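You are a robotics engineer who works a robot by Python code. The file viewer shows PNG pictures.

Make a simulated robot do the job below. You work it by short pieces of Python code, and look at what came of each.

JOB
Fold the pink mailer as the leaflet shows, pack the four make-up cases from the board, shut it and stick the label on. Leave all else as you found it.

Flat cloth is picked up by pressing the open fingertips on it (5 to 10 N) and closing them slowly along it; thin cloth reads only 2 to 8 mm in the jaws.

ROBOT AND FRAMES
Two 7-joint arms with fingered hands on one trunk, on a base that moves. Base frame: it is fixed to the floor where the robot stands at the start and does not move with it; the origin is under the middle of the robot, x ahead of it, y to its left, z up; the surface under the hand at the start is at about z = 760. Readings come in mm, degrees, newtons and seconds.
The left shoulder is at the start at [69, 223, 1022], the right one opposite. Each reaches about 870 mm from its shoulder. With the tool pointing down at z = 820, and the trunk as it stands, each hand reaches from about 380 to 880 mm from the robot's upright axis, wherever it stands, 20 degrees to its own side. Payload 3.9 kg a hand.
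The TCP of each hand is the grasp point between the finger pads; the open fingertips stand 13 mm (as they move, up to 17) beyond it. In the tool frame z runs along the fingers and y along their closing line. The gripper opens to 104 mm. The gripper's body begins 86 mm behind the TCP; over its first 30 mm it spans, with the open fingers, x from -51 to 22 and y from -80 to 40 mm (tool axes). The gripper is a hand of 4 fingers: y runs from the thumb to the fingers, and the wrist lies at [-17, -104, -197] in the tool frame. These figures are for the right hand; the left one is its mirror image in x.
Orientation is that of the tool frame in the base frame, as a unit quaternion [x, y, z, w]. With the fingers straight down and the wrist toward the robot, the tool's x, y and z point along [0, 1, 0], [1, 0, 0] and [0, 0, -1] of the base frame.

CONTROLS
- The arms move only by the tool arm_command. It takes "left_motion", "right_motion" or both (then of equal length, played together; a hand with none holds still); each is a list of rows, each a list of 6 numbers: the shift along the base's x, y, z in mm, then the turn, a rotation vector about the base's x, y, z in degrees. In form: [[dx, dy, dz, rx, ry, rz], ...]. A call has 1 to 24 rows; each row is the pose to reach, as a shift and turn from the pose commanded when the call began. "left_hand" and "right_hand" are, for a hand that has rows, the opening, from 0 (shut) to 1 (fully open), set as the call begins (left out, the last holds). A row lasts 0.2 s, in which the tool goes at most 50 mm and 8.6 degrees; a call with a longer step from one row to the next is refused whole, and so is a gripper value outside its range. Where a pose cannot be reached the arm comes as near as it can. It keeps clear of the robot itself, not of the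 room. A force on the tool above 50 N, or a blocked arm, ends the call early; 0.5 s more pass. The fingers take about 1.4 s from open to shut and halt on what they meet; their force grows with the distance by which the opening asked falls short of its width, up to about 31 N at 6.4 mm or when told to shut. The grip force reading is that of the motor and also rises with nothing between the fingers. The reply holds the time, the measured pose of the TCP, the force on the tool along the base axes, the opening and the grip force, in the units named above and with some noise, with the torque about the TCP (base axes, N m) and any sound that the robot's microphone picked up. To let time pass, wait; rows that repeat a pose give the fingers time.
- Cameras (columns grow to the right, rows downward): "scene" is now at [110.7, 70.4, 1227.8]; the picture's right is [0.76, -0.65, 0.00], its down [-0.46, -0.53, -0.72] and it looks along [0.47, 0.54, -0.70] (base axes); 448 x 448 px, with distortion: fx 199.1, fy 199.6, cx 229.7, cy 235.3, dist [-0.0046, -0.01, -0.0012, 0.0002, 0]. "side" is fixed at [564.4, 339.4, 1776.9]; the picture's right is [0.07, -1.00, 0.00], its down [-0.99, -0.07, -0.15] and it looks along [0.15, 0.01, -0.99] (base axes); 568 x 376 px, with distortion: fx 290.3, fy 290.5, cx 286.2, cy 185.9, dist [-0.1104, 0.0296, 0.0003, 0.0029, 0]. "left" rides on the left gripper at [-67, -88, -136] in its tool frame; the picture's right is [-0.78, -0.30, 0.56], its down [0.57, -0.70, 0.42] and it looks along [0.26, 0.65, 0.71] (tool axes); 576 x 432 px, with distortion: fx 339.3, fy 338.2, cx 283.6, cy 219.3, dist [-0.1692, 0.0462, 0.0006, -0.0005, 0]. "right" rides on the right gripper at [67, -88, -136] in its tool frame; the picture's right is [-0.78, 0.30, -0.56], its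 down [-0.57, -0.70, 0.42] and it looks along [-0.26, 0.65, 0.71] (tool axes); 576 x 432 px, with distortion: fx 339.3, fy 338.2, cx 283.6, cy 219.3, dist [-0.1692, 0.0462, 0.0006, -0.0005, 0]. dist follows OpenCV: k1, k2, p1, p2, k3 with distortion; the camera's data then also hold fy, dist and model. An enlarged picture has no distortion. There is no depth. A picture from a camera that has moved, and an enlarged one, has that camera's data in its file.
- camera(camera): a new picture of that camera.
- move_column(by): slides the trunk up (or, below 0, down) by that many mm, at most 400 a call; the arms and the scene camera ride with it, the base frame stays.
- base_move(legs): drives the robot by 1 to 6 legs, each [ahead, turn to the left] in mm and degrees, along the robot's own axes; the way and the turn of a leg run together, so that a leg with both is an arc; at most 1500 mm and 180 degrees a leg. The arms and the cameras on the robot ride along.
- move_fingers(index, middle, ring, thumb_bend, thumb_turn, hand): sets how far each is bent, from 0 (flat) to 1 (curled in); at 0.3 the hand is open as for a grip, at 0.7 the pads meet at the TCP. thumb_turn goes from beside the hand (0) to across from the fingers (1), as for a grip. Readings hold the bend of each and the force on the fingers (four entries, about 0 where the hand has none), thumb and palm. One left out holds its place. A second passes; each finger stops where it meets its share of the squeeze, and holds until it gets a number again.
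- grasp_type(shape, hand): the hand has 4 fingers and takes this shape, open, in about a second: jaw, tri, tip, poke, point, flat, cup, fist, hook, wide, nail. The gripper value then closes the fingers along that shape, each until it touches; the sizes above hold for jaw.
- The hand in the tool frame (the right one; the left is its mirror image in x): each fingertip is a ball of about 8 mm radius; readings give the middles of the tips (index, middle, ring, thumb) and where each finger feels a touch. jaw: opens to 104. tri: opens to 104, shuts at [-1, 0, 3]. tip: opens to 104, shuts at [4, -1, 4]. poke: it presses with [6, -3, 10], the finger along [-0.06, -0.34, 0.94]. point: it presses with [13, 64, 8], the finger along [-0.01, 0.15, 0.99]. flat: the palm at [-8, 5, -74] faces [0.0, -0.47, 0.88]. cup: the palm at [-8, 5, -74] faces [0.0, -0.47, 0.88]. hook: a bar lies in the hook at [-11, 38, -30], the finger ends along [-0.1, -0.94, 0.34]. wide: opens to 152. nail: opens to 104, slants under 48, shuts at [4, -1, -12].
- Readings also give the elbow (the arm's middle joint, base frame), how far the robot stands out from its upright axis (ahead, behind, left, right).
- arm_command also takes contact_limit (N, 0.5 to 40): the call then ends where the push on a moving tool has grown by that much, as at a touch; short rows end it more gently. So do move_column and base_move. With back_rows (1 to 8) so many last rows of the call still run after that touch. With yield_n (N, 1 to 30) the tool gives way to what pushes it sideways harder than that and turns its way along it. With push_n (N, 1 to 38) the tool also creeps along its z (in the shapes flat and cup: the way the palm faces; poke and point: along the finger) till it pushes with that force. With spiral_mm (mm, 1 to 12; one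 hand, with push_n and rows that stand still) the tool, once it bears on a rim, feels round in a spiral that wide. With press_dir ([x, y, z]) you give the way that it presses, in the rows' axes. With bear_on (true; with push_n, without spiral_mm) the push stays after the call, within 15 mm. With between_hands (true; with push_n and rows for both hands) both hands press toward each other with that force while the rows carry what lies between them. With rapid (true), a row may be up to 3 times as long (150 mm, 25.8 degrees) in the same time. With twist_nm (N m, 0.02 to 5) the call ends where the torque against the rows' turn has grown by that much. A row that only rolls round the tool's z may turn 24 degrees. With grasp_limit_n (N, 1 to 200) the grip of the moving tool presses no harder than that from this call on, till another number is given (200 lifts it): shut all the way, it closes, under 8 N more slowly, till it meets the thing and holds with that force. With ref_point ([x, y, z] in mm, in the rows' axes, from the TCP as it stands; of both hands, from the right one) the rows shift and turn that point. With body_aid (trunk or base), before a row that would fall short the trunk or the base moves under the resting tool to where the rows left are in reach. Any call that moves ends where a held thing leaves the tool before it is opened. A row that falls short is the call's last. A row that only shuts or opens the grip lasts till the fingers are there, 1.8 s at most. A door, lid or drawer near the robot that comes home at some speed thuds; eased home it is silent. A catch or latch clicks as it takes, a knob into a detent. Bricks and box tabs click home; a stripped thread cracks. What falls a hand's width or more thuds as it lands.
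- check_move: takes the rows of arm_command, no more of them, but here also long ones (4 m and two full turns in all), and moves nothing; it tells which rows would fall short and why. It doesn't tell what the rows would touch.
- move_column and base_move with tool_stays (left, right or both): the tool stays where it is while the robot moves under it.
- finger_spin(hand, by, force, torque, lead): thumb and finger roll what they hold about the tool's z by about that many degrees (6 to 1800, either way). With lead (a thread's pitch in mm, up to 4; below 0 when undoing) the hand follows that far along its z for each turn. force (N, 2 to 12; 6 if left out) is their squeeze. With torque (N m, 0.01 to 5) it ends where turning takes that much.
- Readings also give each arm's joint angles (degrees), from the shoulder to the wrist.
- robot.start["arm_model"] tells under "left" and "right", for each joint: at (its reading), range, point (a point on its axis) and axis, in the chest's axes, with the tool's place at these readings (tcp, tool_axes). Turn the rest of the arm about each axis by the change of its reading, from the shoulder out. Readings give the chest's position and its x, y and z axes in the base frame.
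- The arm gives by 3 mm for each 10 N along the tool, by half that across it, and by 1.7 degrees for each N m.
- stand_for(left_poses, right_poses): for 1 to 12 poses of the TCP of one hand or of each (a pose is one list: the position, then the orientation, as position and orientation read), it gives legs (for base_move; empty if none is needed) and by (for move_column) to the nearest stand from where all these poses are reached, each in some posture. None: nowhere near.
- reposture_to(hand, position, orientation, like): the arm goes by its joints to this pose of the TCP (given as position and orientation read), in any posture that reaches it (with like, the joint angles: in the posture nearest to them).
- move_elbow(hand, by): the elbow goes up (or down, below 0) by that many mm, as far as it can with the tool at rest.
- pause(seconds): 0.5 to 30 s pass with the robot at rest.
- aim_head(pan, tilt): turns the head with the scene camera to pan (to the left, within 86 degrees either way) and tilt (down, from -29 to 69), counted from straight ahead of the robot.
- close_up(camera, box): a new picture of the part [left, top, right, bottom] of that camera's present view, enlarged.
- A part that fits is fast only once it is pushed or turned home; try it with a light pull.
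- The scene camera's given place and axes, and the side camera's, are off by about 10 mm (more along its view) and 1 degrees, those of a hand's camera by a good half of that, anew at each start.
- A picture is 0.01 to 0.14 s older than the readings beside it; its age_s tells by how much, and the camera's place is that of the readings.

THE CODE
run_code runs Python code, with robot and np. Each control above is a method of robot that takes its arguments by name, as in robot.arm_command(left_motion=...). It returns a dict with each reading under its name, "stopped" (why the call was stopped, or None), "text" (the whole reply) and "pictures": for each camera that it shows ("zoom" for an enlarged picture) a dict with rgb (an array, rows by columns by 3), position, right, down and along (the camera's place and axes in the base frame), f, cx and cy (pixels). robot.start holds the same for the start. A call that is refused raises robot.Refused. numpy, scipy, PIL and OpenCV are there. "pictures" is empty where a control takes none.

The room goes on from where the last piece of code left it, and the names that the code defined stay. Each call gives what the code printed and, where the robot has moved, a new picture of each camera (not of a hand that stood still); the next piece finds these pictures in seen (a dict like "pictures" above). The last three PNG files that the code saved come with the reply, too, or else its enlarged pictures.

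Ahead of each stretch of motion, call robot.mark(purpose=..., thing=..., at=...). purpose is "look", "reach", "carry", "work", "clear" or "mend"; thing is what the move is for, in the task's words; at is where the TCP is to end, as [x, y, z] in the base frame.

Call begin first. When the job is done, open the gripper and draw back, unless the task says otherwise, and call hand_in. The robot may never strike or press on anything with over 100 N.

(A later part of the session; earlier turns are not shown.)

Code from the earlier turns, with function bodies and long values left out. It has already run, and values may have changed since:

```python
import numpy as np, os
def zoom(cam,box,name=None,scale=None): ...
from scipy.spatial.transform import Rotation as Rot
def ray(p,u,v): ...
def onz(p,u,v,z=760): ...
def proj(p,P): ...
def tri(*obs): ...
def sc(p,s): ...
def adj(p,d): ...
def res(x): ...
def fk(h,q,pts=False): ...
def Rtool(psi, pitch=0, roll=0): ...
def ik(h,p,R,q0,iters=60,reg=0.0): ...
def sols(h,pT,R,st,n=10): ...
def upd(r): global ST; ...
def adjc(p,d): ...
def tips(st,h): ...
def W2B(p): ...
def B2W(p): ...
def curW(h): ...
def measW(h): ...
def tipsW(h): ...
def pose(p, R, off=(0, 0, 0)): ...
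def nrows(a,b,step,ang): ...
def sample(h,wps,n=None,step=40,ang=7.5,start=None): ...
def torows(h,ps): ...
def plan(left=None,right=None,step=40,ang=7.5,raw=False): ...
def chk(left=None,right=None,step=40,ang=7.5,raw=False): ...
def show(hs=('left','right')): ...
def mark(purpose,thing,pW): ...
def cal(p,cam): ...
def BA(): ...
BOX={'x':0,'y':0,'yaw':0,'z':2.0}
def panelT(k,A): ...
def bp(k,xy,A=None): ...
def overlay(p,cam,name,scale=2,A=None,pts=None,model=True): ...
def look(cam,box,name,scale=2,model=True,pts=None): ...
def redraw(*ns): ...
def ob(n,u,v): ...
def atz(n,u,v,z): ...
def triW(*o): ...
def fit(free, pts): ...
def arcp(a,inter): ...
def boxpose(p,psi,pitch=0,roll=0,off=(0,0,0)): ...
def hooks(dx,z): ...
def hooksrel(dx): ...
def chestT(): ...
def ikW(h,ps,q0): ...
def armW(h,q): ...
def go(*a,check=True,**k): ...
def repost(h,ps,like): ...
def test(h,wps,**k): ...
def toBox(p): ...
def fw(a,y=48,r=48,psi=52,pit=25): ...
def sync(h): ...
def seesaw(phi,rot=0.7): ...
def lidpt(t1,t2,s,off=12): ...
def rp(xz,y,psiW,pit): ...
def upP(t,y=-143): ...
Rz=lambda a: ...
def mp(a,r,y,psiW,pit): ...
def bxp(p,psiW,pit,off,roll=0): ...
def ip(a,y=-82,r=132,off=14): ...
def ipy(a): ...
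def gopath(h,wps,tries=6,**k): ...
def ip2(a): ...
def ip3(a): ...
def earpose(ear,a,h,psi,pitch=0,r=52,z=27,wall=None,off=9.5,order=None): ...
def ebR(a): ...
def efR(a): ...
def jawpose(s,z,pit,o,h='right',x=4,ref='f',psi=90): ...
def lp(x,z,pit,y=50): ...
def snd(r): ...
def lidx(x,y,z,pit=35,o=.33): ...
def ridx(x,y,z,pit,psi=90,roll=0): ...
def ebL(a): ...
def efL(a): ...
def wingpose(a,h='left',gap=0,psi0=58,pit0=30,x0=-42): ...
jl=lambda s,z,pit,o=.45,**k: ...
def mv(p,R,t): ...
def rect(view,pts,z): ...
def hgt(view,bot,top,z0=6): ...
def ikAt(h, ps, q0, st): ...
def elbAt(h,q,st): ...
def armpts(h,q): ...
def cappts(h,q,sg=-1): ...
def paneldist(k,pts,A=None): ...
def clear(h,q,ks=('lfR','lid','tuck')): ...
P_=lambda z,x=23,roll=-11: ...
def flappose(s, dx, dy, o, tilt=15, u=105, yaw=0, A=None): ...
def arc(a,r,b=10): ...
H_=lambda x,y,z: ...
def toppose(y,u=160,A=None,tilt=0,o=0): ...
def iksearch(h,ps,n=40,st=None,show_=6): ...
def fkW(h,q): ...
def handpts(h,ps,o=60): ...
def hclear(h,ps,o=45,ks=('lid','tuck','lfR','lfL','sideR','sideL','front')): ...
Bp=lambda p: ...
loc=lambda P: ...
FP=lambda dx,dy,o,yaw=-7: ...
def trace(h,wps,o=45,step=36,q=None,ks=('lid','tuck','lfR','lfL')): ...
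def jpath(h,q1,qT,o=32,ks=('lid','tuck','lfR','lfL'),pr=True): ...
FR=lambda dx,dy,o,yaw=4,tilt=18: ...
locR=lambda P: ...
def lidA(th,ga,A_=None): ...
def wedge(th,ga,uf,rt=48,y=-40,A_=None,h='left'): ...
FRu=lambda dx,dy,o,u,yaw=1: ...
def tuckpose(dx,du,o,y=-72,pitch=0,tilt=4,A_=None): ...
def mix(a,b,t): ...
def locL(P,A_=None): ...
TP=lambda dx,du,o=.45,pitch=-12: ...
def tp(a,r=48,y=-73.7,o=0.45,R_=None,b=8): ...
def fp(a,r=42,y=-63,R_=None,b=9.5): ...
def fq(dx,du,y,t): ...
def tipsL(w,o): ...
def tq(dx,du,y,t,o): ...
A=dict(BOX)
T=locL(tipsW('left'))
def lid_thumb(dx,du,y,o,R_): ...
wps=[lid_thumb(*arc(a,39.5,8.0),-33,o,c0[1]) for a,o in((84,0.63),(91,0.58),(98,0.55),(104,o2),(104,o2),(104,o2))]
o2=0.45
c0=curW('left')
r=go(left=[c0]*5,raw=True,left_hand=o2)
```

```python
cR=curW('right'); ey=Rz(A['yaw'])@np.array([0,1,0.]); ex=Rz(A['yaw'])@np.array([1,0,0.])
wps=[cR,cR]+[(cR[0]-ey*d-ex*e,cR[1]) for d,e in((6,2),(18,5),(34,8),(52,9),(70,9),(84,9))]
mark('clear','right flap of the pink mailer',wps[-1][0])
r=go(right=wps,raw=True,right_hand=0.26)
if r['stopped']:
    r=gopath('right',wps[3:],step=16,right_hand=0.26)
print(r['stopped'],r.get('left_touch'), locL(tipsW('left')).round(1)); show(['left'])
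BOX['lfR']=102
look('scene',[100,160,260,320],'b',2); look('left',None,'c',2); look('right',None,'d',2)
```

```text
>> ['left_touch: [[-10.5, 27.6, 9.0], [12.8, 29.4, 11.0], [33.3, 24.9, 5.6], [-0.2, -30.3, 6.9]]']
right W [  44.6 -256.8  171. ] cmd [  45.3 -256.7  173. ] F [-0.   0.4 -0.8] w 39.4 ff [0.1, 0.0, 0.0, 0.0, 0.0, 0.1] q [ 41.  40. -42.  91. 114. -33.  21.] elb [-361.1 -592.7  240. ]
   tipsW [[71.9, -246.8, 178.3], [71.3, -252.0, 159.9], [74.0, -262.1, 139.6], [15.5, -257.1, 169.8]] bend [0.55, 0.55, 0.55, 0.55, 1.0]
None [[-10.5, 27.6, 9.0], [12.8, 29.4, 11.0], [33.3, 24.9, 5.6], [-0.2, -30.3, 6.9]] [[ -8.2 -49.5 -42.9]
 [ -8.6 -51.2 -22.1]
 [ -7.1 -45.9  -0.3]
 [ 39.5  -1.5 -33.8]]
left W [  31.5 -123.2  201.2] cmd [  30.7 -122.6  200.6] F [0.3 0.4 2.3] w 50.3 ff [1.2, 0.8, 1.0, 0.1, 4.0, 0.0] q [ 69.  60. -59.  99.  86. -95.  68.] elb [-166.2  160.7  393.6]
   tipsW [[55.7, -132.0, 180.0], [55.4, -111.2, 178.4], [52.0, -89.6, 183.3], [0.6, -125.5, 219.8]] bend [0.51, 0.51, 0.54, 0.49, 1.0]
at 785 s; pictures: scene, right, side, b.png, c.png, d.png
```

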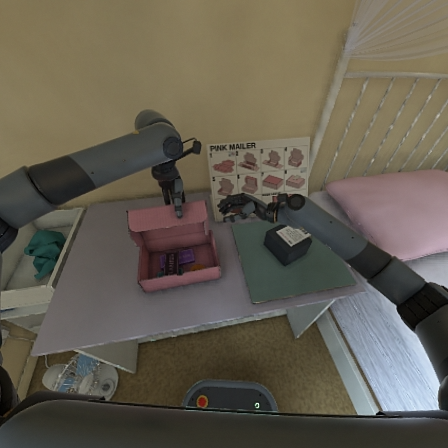

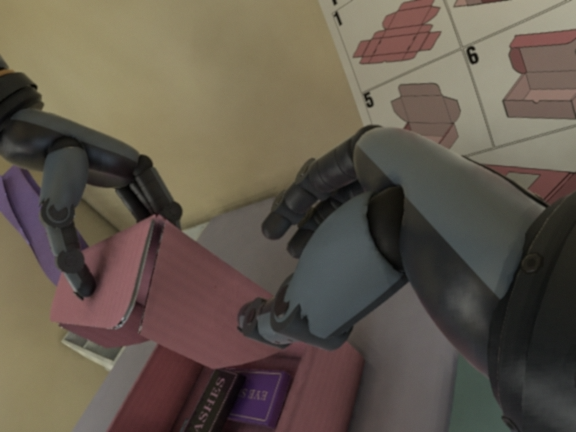

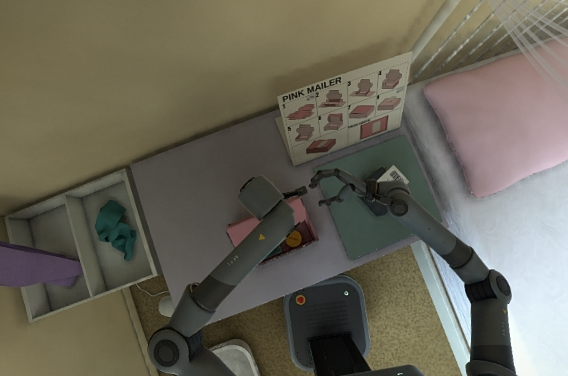

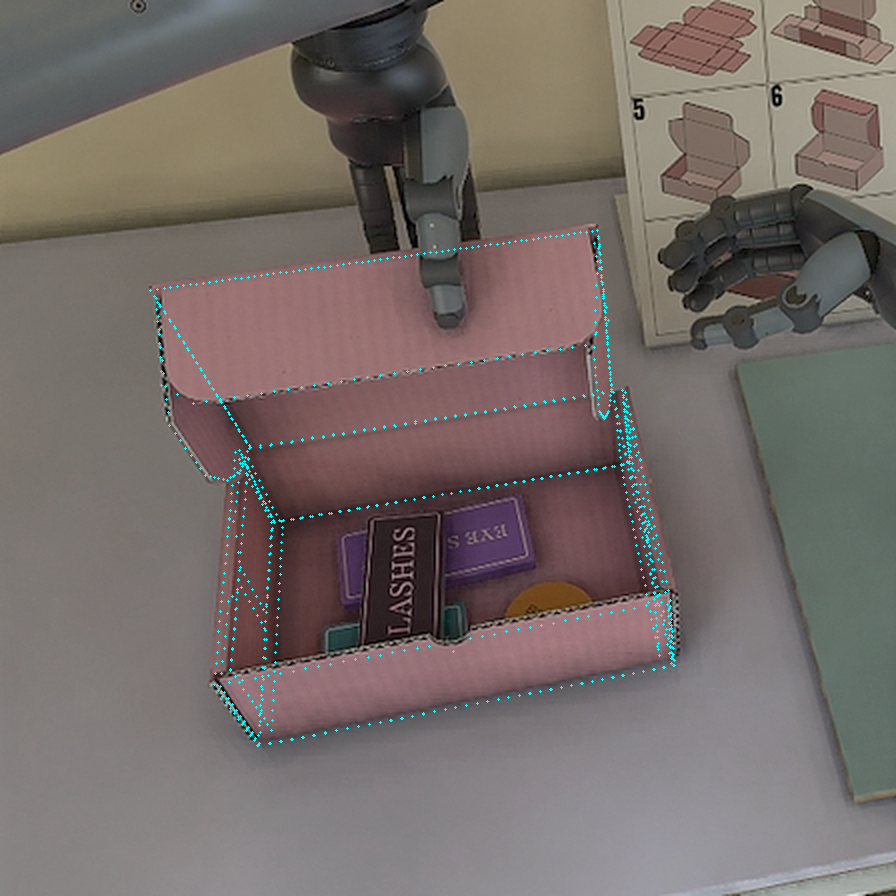

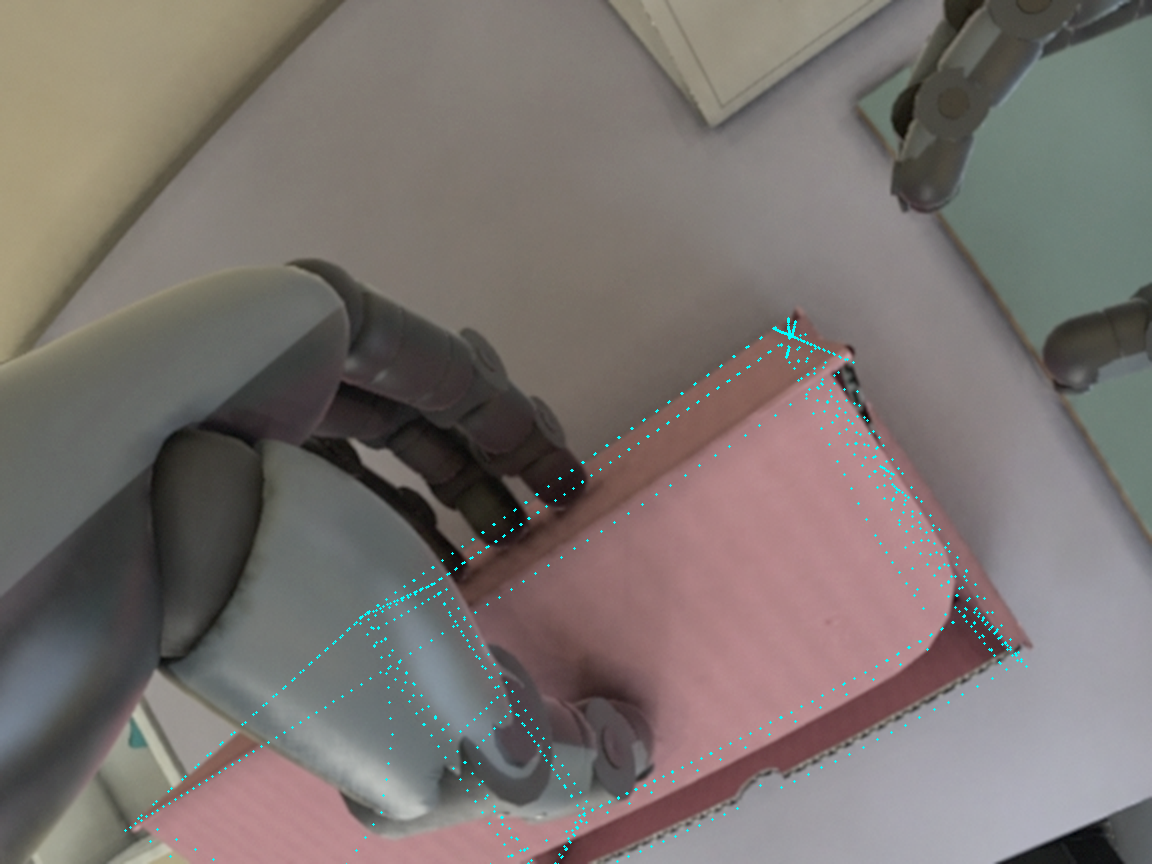

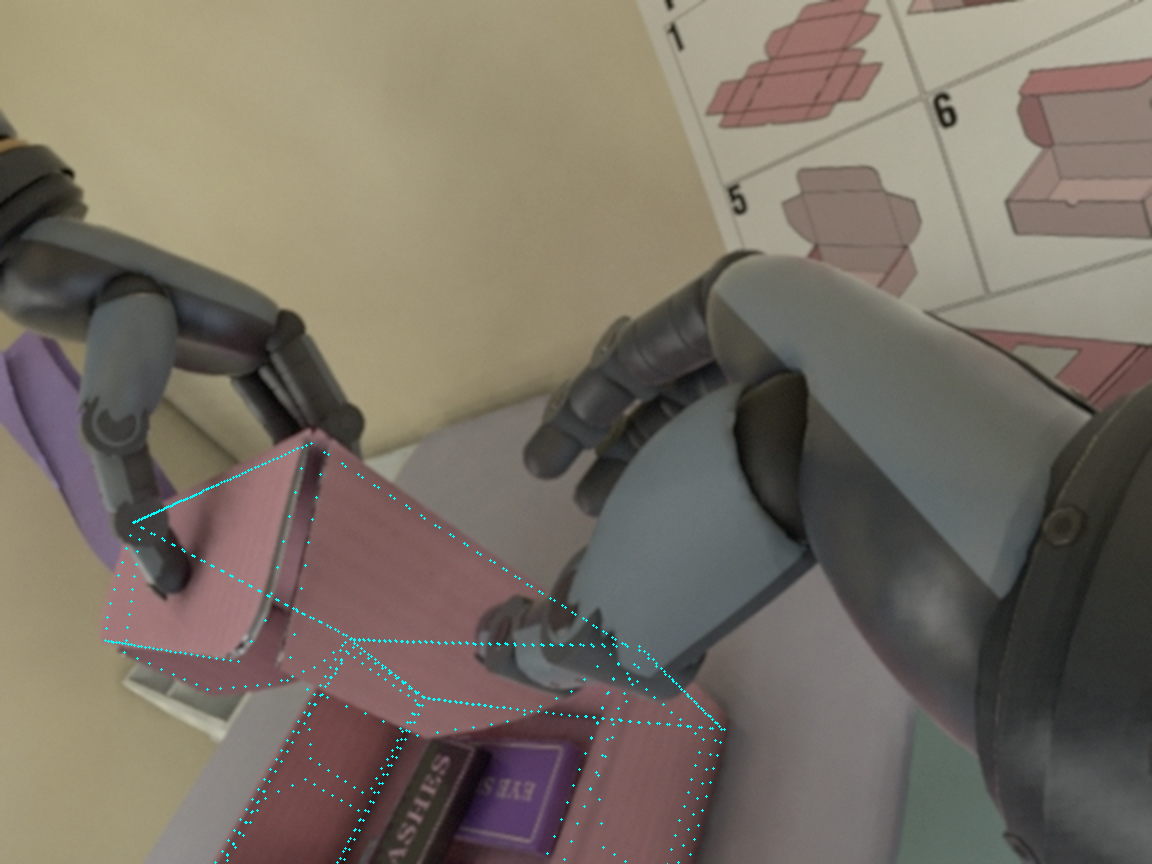

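```python
BOX['lfR']=106; A=dict(BOX); cW=curW('left'); thW=A['lid']-2; AW=dict(A)
def swing(th,c=None,A0=None,dz=0,dxb=0):
    c=cW if c is None else c; A0=AW if A0 is None else A0
    R0_,t0=panelT('lid',A0); R1,t1=panelT('lid',lidA(th,104,A0)); Q=R1@R0_.T
    return Q@(c[0]-t0)+t1+np.array([0,0,dz])+Rz(A0['yaw'])@np.array([dxb,0,0]), Q@c[1]
wps=[swing(t,dz=-0.02*(t-thW)) for t in (12,16,20,24,28,32,36,39,39)]
mark('work','lid of the pink mailer',wps[-1][0])
r=go(left=wps,raw=True)
print(r['stopped'],r.get('left_touch'))
BOX['lid']=41; print(locL(tipsW('left')).round(1))
look('scene',[100,160,260,320],'b',2); look('left',None,'c',2); look('right',None,'d',2)
```

```text
>> ['left_touch: [[-9.7, 25.9, 8.1], [12.6, 29.7, 11.8], [33.0, 25.2, 6.2], [0.2, -27.9, 5.9]]']
left W [ -26.7 -125.5  169.8] cmd [ -27.2 -125.3  167. ] F [ 0.3 -0.6  3.7] w 47.9 ff [2.1, 2.6, 1.3, 0.0, 3.9, 0.0] q [ 58.  73. -66. 135.  49. -84.  94.] elb [-214.8  223.8  387.5]
   tipsW [[4.6, -133.2, 163.1], [3.6, -112.1, 163.3], [-0.6, -92.2, 167.3], [-60.4, -127.6, 169.7]] bend [0.53, 0.52, 0.54, 0.52, 1.0]
None [[-9.7, 25.9, 8.1], [12.6, 29.7, 11.8], [33.0, 25.2, 6.2], [0.2, -27.9, 5.9]]
[[ -8.9 -48.4 -41.6]
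 [ -9.1 -48.2 -20.5]
 [ -9.1 -43.1  -0.5]
 [ 37.2  -2.6 -33. ]]
at 787 s; pictures: scene, left, side, b.png, c.png, d.png
```

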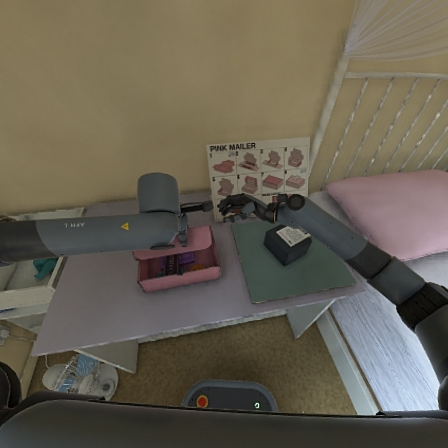

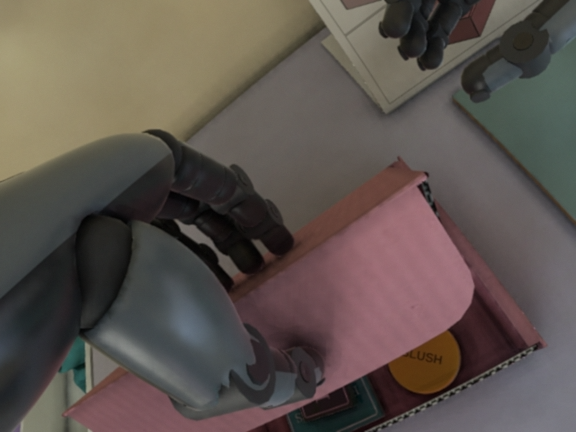

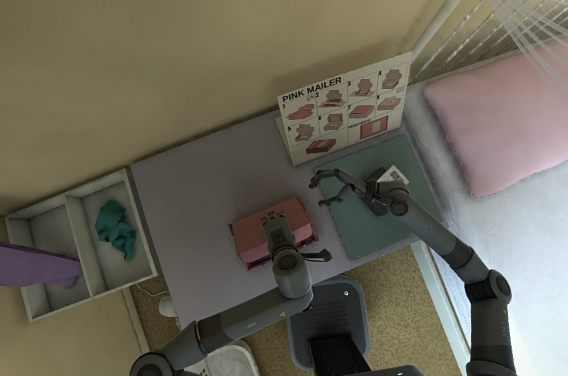

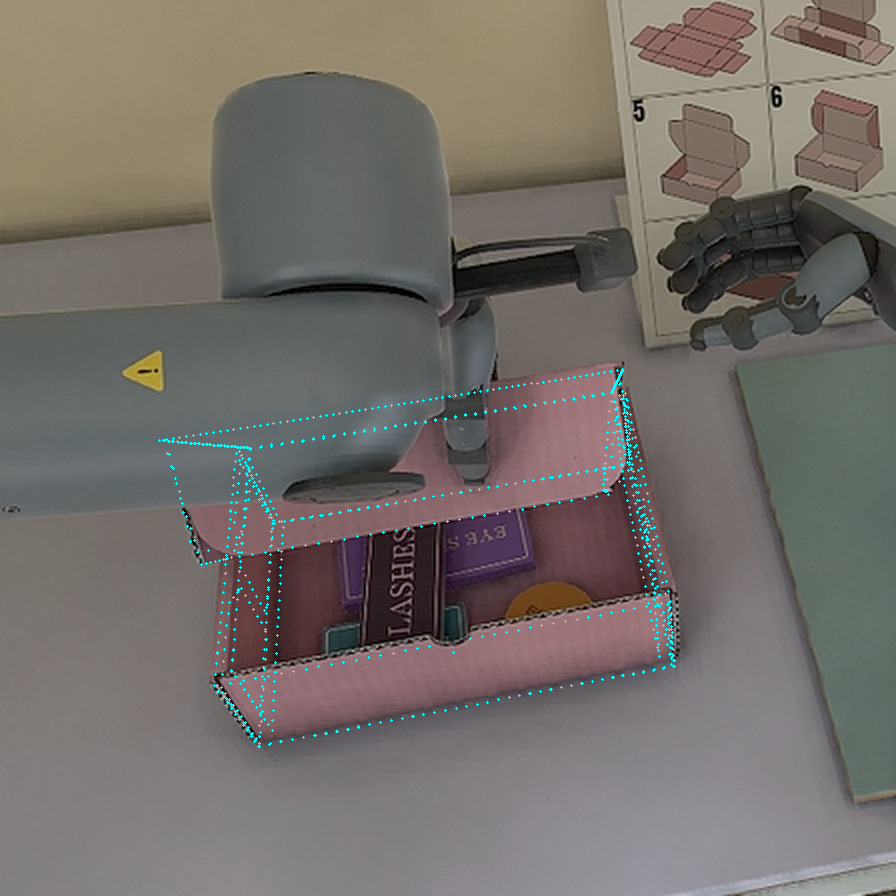

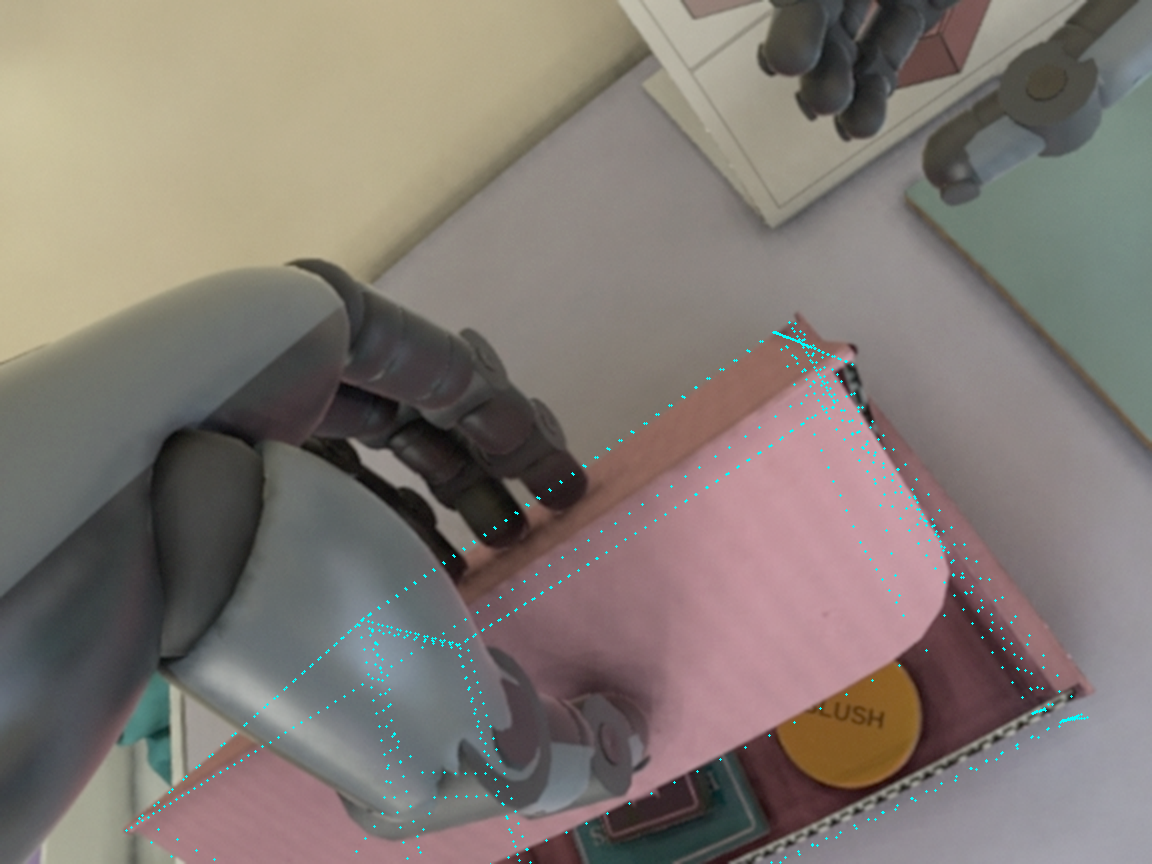

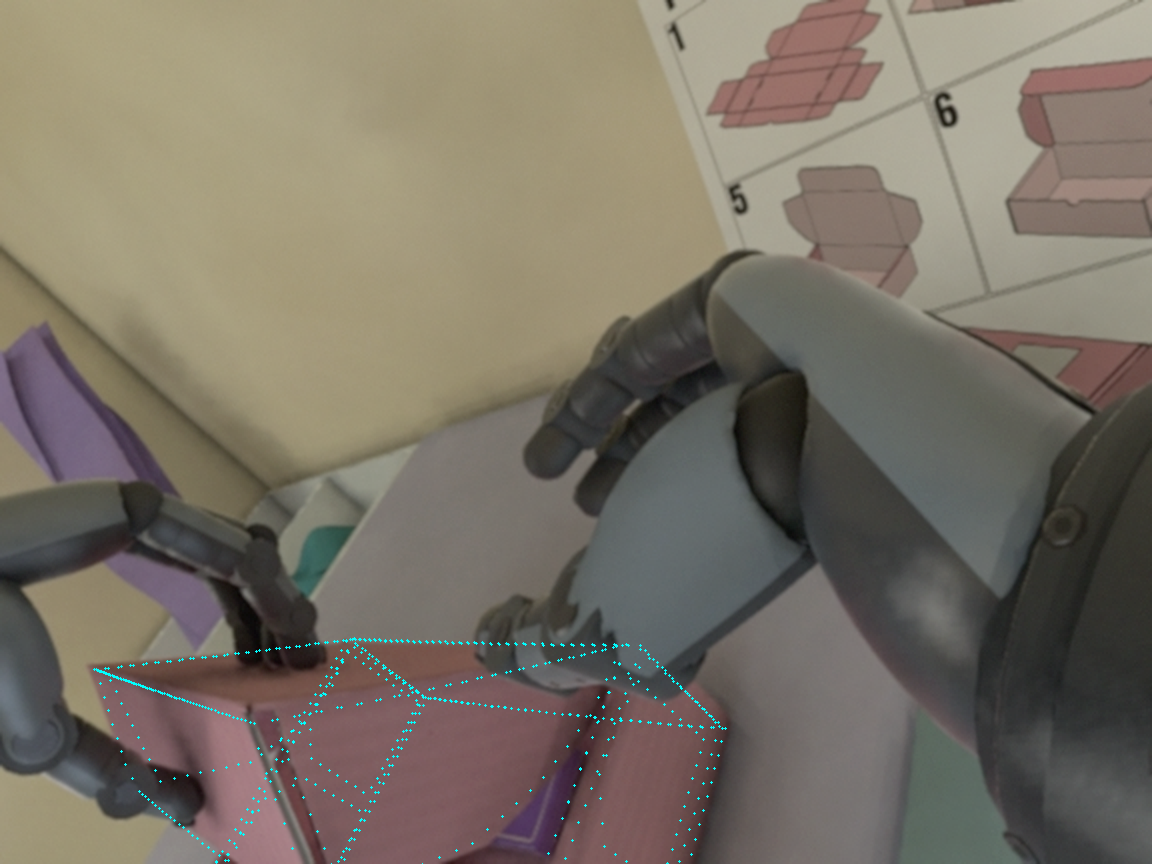

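```python
wps=[swing(t,dz=-0.02*(t-thW)) for t in (42,45,48,51,54,57,60)]
mark('work','lid of the pink mailer',wps[-1][0])
r=go(left=wps,raw=True,contact_limit=5)
print(r['stopped'],r.get('left_touch'))
BOX['lid']=61; print(locL(tipsW('left')).round(1))
look('side',[200,160,380,290],'a',1.5); look('scene',[100,160,260,320],'b',2); look('left',None,'c',2)
```

```text
>> ['left_touch: [[-9.0, 26.6, 8.4], [13.5, 29.6, 12.4], [34.4, 25.1, 7.0], [-0.7, -27.7, 5.9]]']
left W [ -53.6 -126.2  129.6] cmd [ -54.2 -126.6  127.8] F [-2.7 -0.5  3.9] w 47.4 ff [1.8, 2.6, 1.2, 0.0, 3.7, 0.1] q [ 48.  70. -80. 141.   6. -90. 107.] elb [-226.1  223.3  338.8]
   tipsW [[-22.2, -134.3, 133.0], [-23.1, -113.3, 135.5], [-28.2, -93.1, 137.2], [-85.1, -127.9, 117.6]] bend [0.53, 0.52, 0.55, 0.52, 1.0]
None [[-9.0, 26.6, 8.4], [13.5, 29.6, 12.4], [34.4, 25.1, 7.0], [-0.7, -27.7, 5.9]]
[[ -4.9 -50.3 -41.5]
 [ -7.  -49.2 -20.5]
 [ -6.4 -44.7  -0. ]
 [ 40.6  -4.7 -32.1]]
at 789 s; pictures: scene, left, side, a.png, b.png, c.png
```

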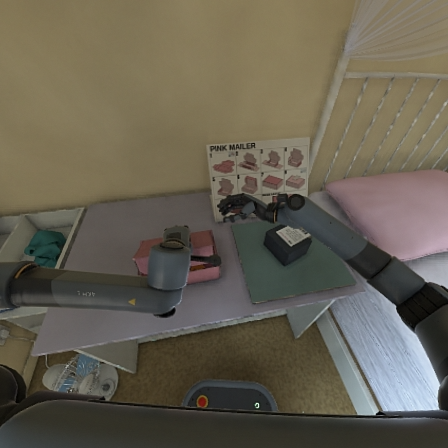

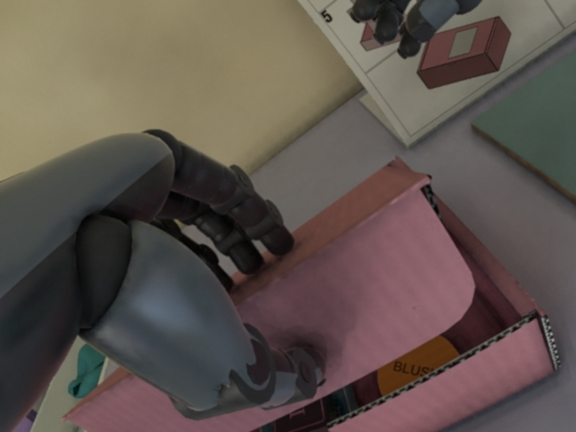

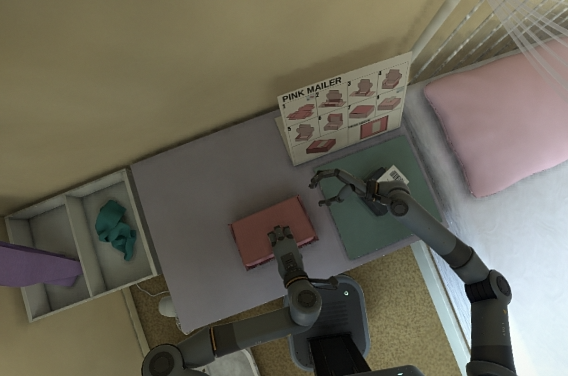

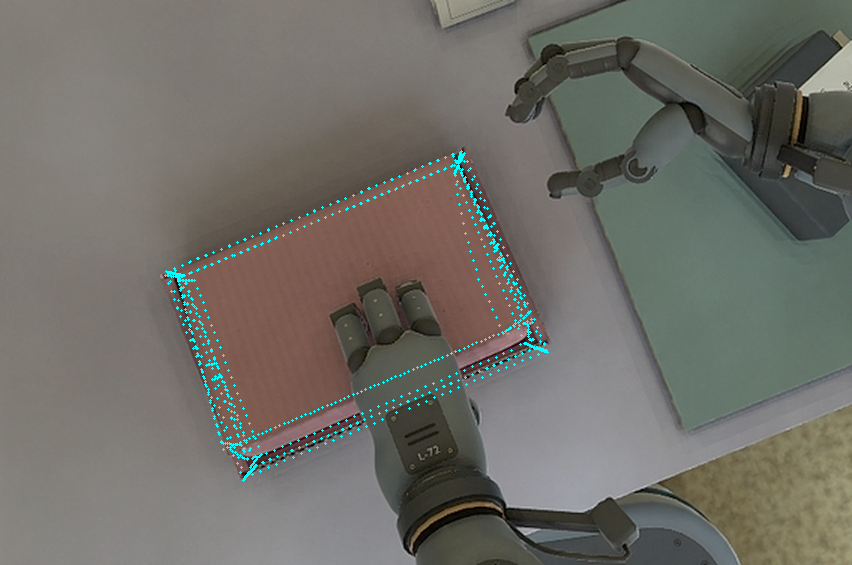

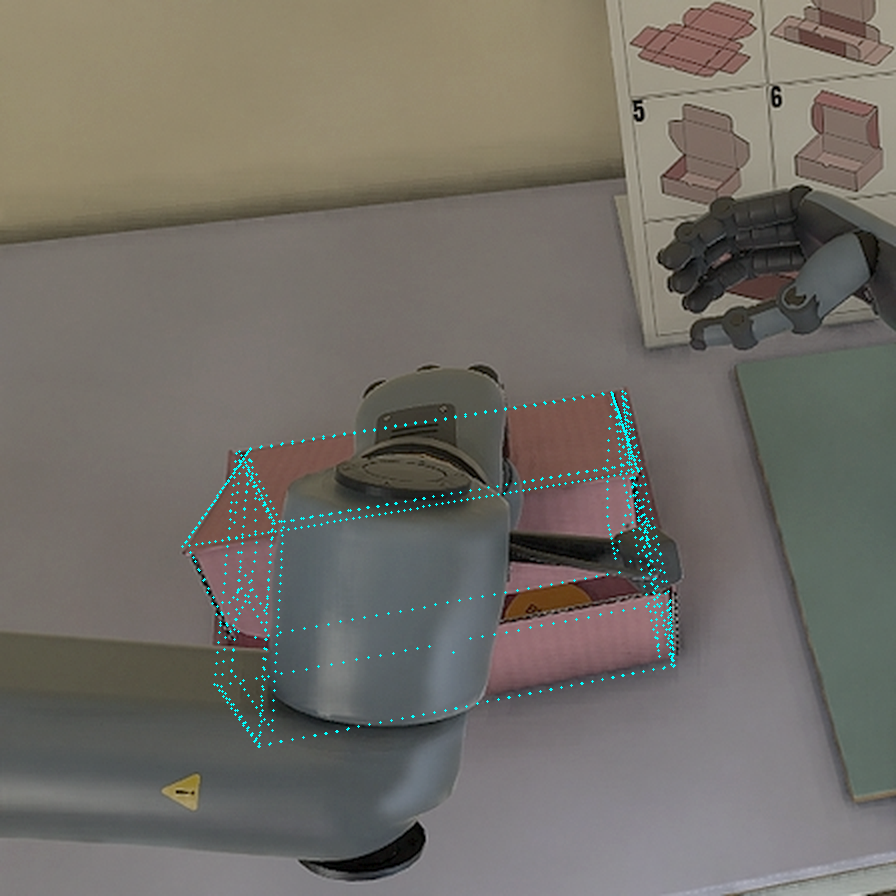

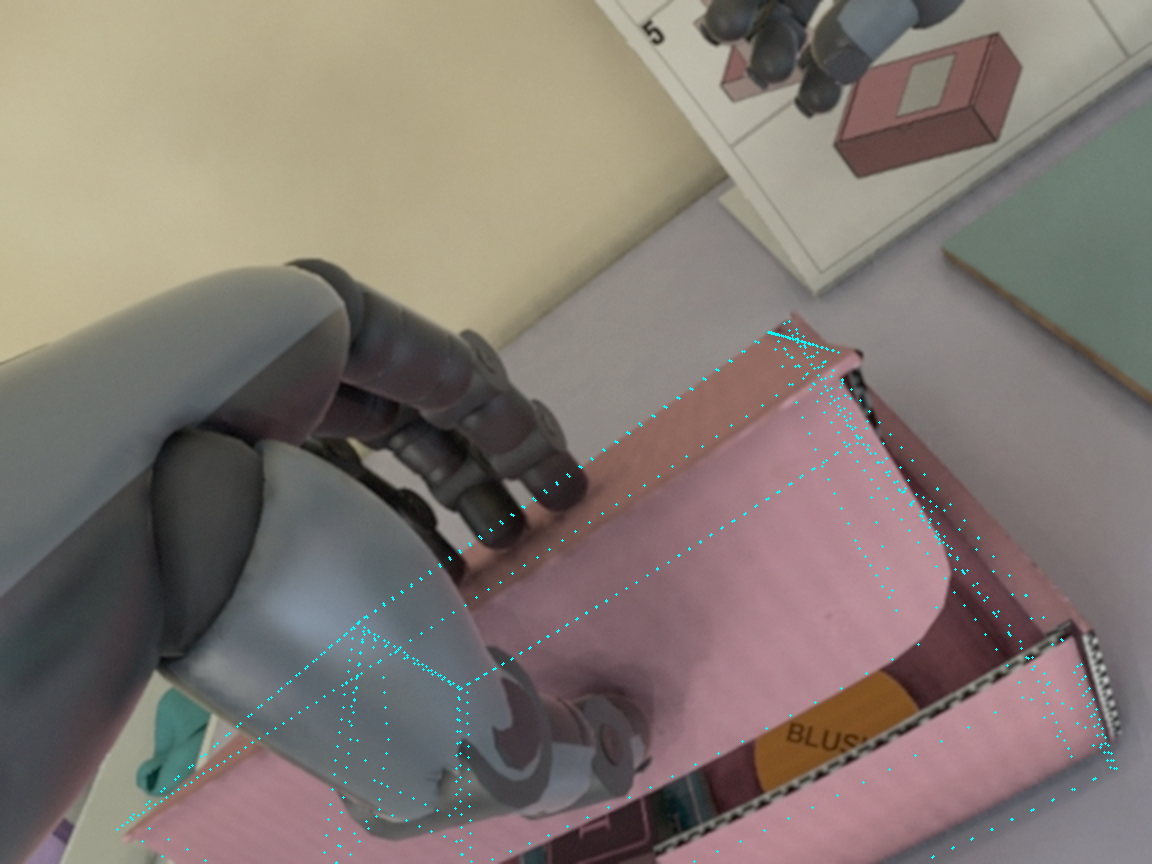

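```python
look('scene',[125,240,165,290],'b',1.2,False); look('side',[222,218,262,275],'a',1.2,False)
BOX['lid']=62; BOX['tuck']=108
for t in (66,70,72,73):
    w=swing(t,dz=-0.02*(t-thW)); print(t,toBox(w[0]+w[1]@np.array([0,-33,2])+[0,0,1.8]).round(1), toBox(bp('tuck',(372,0),lidA(t,108,AW))).round(1))
```

```text
66 [-69.9 -32.9 103.3] [-64.3  -0.   74.4]
70 [-71.4 -32.9  92.4] [-63.9   0.   64.2]
72 [-71.9 -32.9  87. ] [-63.4   0.   59. ]
73 [-72.1 -32.9  84.3] [-63.1  -0.   56.5]
at 789 s; pictures: b.png, a.png
```

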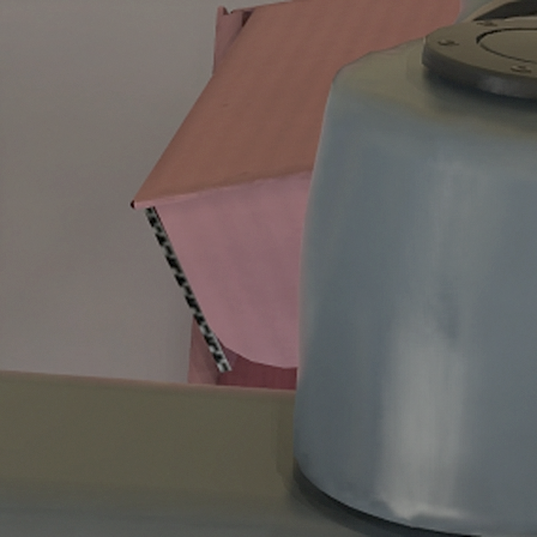

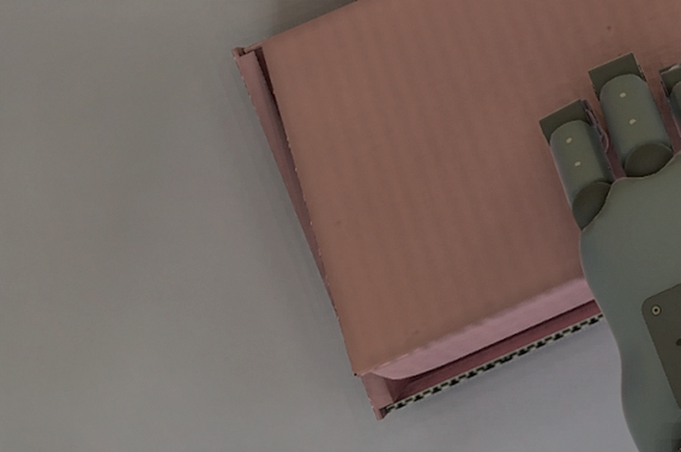

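```python
wps=[swing(t,dz=-0.02*(t-thW)) for t in (62.5,65,67.5,69.5,71.3)]
mark('work','lid of the pink mailer',wps[-1][0])
r=go(left=wps,raw=True,contact_limit=5)
print(r['stopped'],r.get('left_touch'))
BOX['lid']=73; print(locL(tipsW('left')).round(1), toBox(tipsW('left')).round(1))
look('side',[200,160,380,290],'a',1.5); look('scene',[100,160,260,320],'b',2); look('left',None,'c',2)
```

```text
>> ['left_touch: [[-8.9, 26.0, 8.9], [13.7, 30.5, 11.8], [35.0, 26.7, 7.2], [-0.9, -27.9, 7.1]]']
left W [ -62.8 -127.5  103.9] cmd [ -62.4 -127.   103.5] F [-1.2  1.9  3. ] w 47.4 ff [2.2, 1.9, 1.8, 0.0, 3.6, 0.1] q [ 45.  65. -90. 137. -16. -94. 113.] elb [-231.3  218.1  310.1]
   tipsW [[-33.2, -135.8, 114.7], [-32.6, -114.8, 114.7], [-38.6, -93.7, 114.6], [-91.3, -129.1, 85.9]] bend [0.52, 0.51, 0.54, 0.52, 1.0]
None [[-8.9, 26.0, 8.9], [13.7, 30.5, 11.8], [35.0, 26.7, 7.2], [-0.9, -27.9, 7.1]]
[[ -5.4 -49.2 -42.5]
 [ -5.9 -50.7 -21.6]
 [ -4.2 -46.   -0.2]
 [ 40.6  -3.9 -33.1]] [[-14.3 -42.5 114.7]
 [-12.7 -21.6 114.7]
 [-17.7  -0.2 114.6]
 [-72.1 -33.1  85.9]]
at 791 s; pictures: scene, left, side, a.png, b.png, c.png
```

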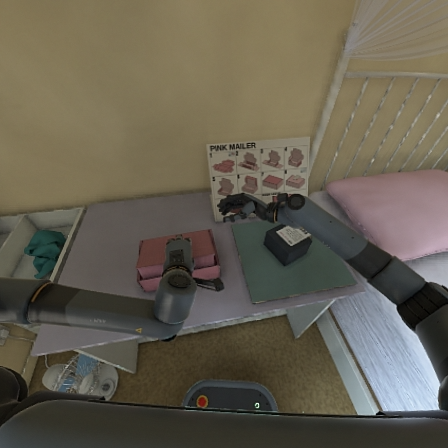

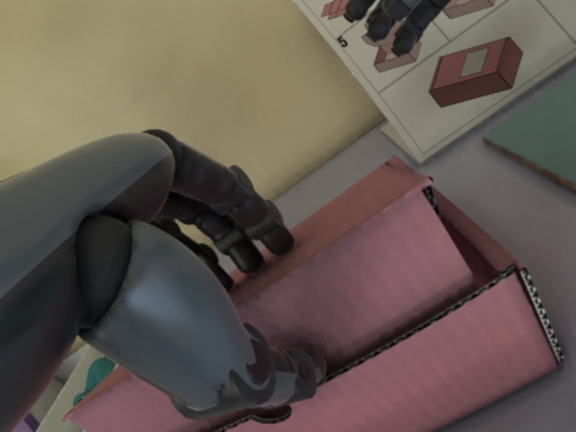

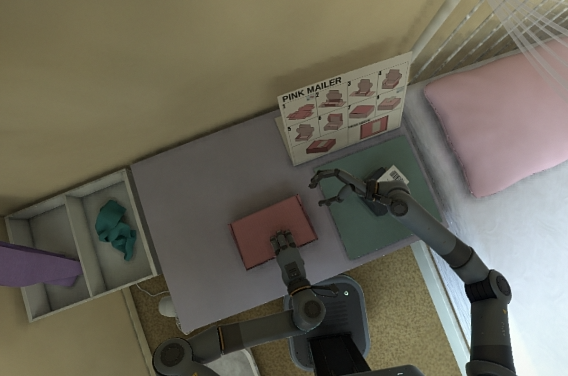

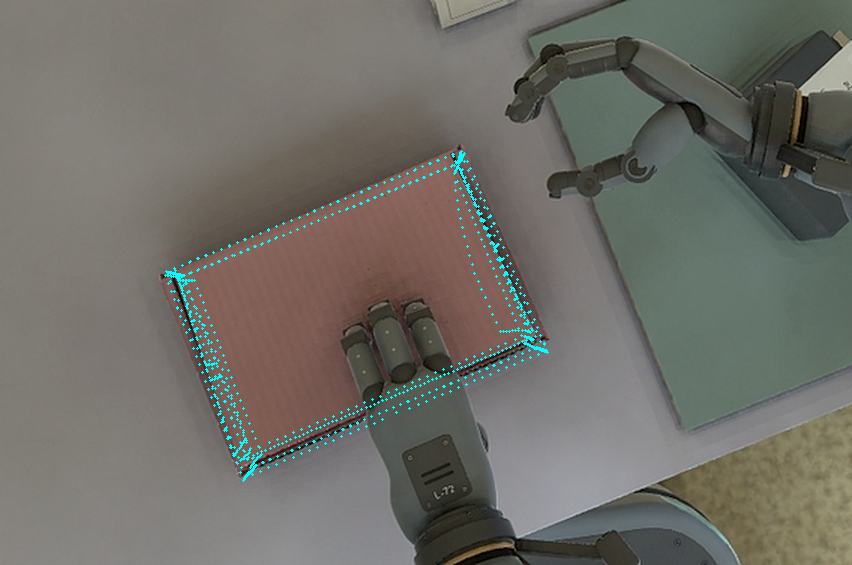

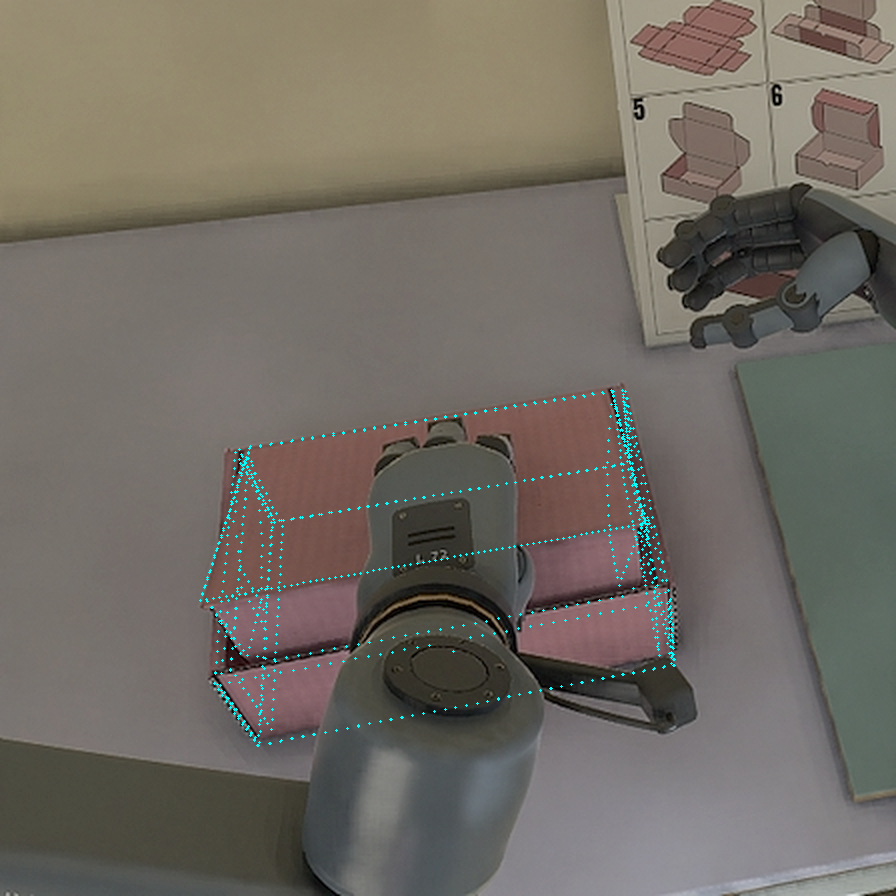

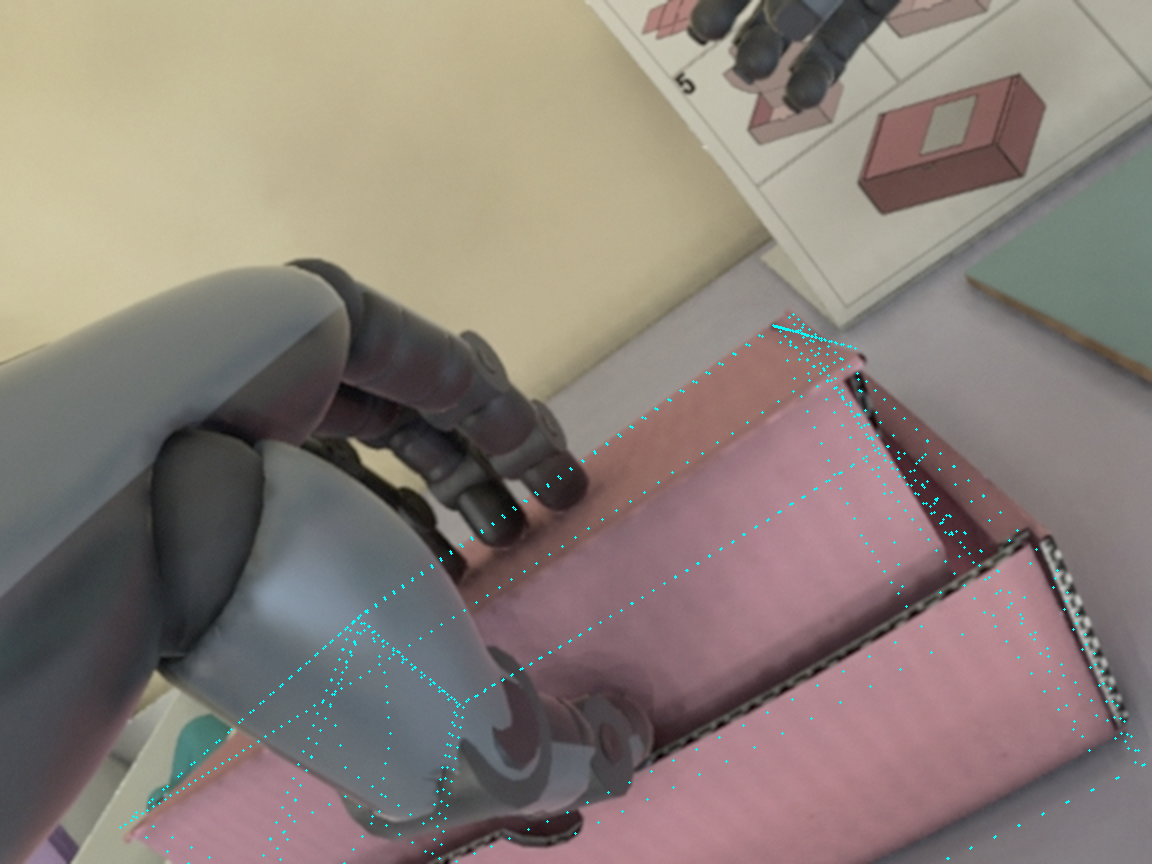

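```python
c1=curW('left'); Ft=np.array([11,31.5,3.5]); P1=c1[0]+c1[1]@Ft
eyb=Rz(AW['yaw'])@np.array([0,1,0.])
def press(th,dp):
    w=swing(th,dz=-0.02*(71.3-thW)); P=w[0]+w[1]@Ft
    return pose(P,Rot.from_rotvec(eyb*np.radians(dp)).as_matrix()@c1[1],Ft)
wps=[press(t,dp) for t,dp in((71.5,5),(72.3,10),(73.5,15),(75,20),(76.5,24))]
for w in wps: print(toBox(w[0]+w[1]@np.array([0,-33,2])).round(1), toBox(w[0]+w[1]@Ft).round(1))
mark('work','lid of the pink mailer',wps[-1][0])
r=go(left=wps,raw=True)
if r['stopped']: print('stopped')
else:
    r=upd(robot.move_fingers(hand='left',thumb_bend=0.25)); print(r['stopped']); show(['left'])
BOX['lid']=78; BOX['tuck']=94; print(toBox(tipsW('left')).round(1))
look('scene',[100,160,260,320],'b',2); look('left',None,'c',2)
```

```text
[-74.  -32.9  92. ] [-13.5 -20.7 113.7]
[-76.2 -32.9  96. ] [-14.1 -20.7 112.4]
[-78.2 -32.9  99.4] [-14.8 -20.7 110.3]
[-79.8 -32.9 102.4] [-15.8 -20.7 107.8]
[-80.9 -32.9 104.3] [-16.6 -20.7 105.2]
>> ['left_touch: [-, [12.2, 30.0, 12.7], -, [0.2, -23.0, 3.3]]']
left W [ -67.4 -127.   108.8] cmd [ -67.3 -127.2  107.5] F [ 0.6 -0.1  1.8] w 44.2 ff [0.1, 2.6, 0.0, 0.0, 0.7, 0.0] q [ 49.  70. -77. 140.  23. -86. 104.] elb [-221.   225.8  349.7]
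   tipsW [[-38.2, -133.2, 105.7], [-36.7, -113.9, 105.3], [-43.5, -94.2, 109.3], [-98.0, -129.4, 103.6]] bend [0.53, 0.52, 0.56, 0.53, 1.0]
None
left W [ -67.6 -126.9  108.7] cmd [ -67.3 -127.2  107.5] F [ 0.8 -1.   1.2] w 77.7 ff [0.1, 1.0, 0.1, 0.0, 0.1, 0.0] q [ 49.  70. -77. 140.  23. -86. 104.] elb [-221.   225.8  349.7]
   tipsW [[-38.4, -133.1, 105.6], [-36.4, -113.4, 106.9], [-43.6, -94.1, 109.1], [-130.5, -126.5, 106.3]] bend [0.53, 0.52, 0.56, 0.3, 1.0]
[[ -19.4  -39.5  105.6]
 [ -16.4  -20.   106.9]
 [ -22.8   -0.4  109.1]
 [-111.1  -28.6  106.3]]
at 793 s; pictures: scene, left, side, b.png, c.png
```

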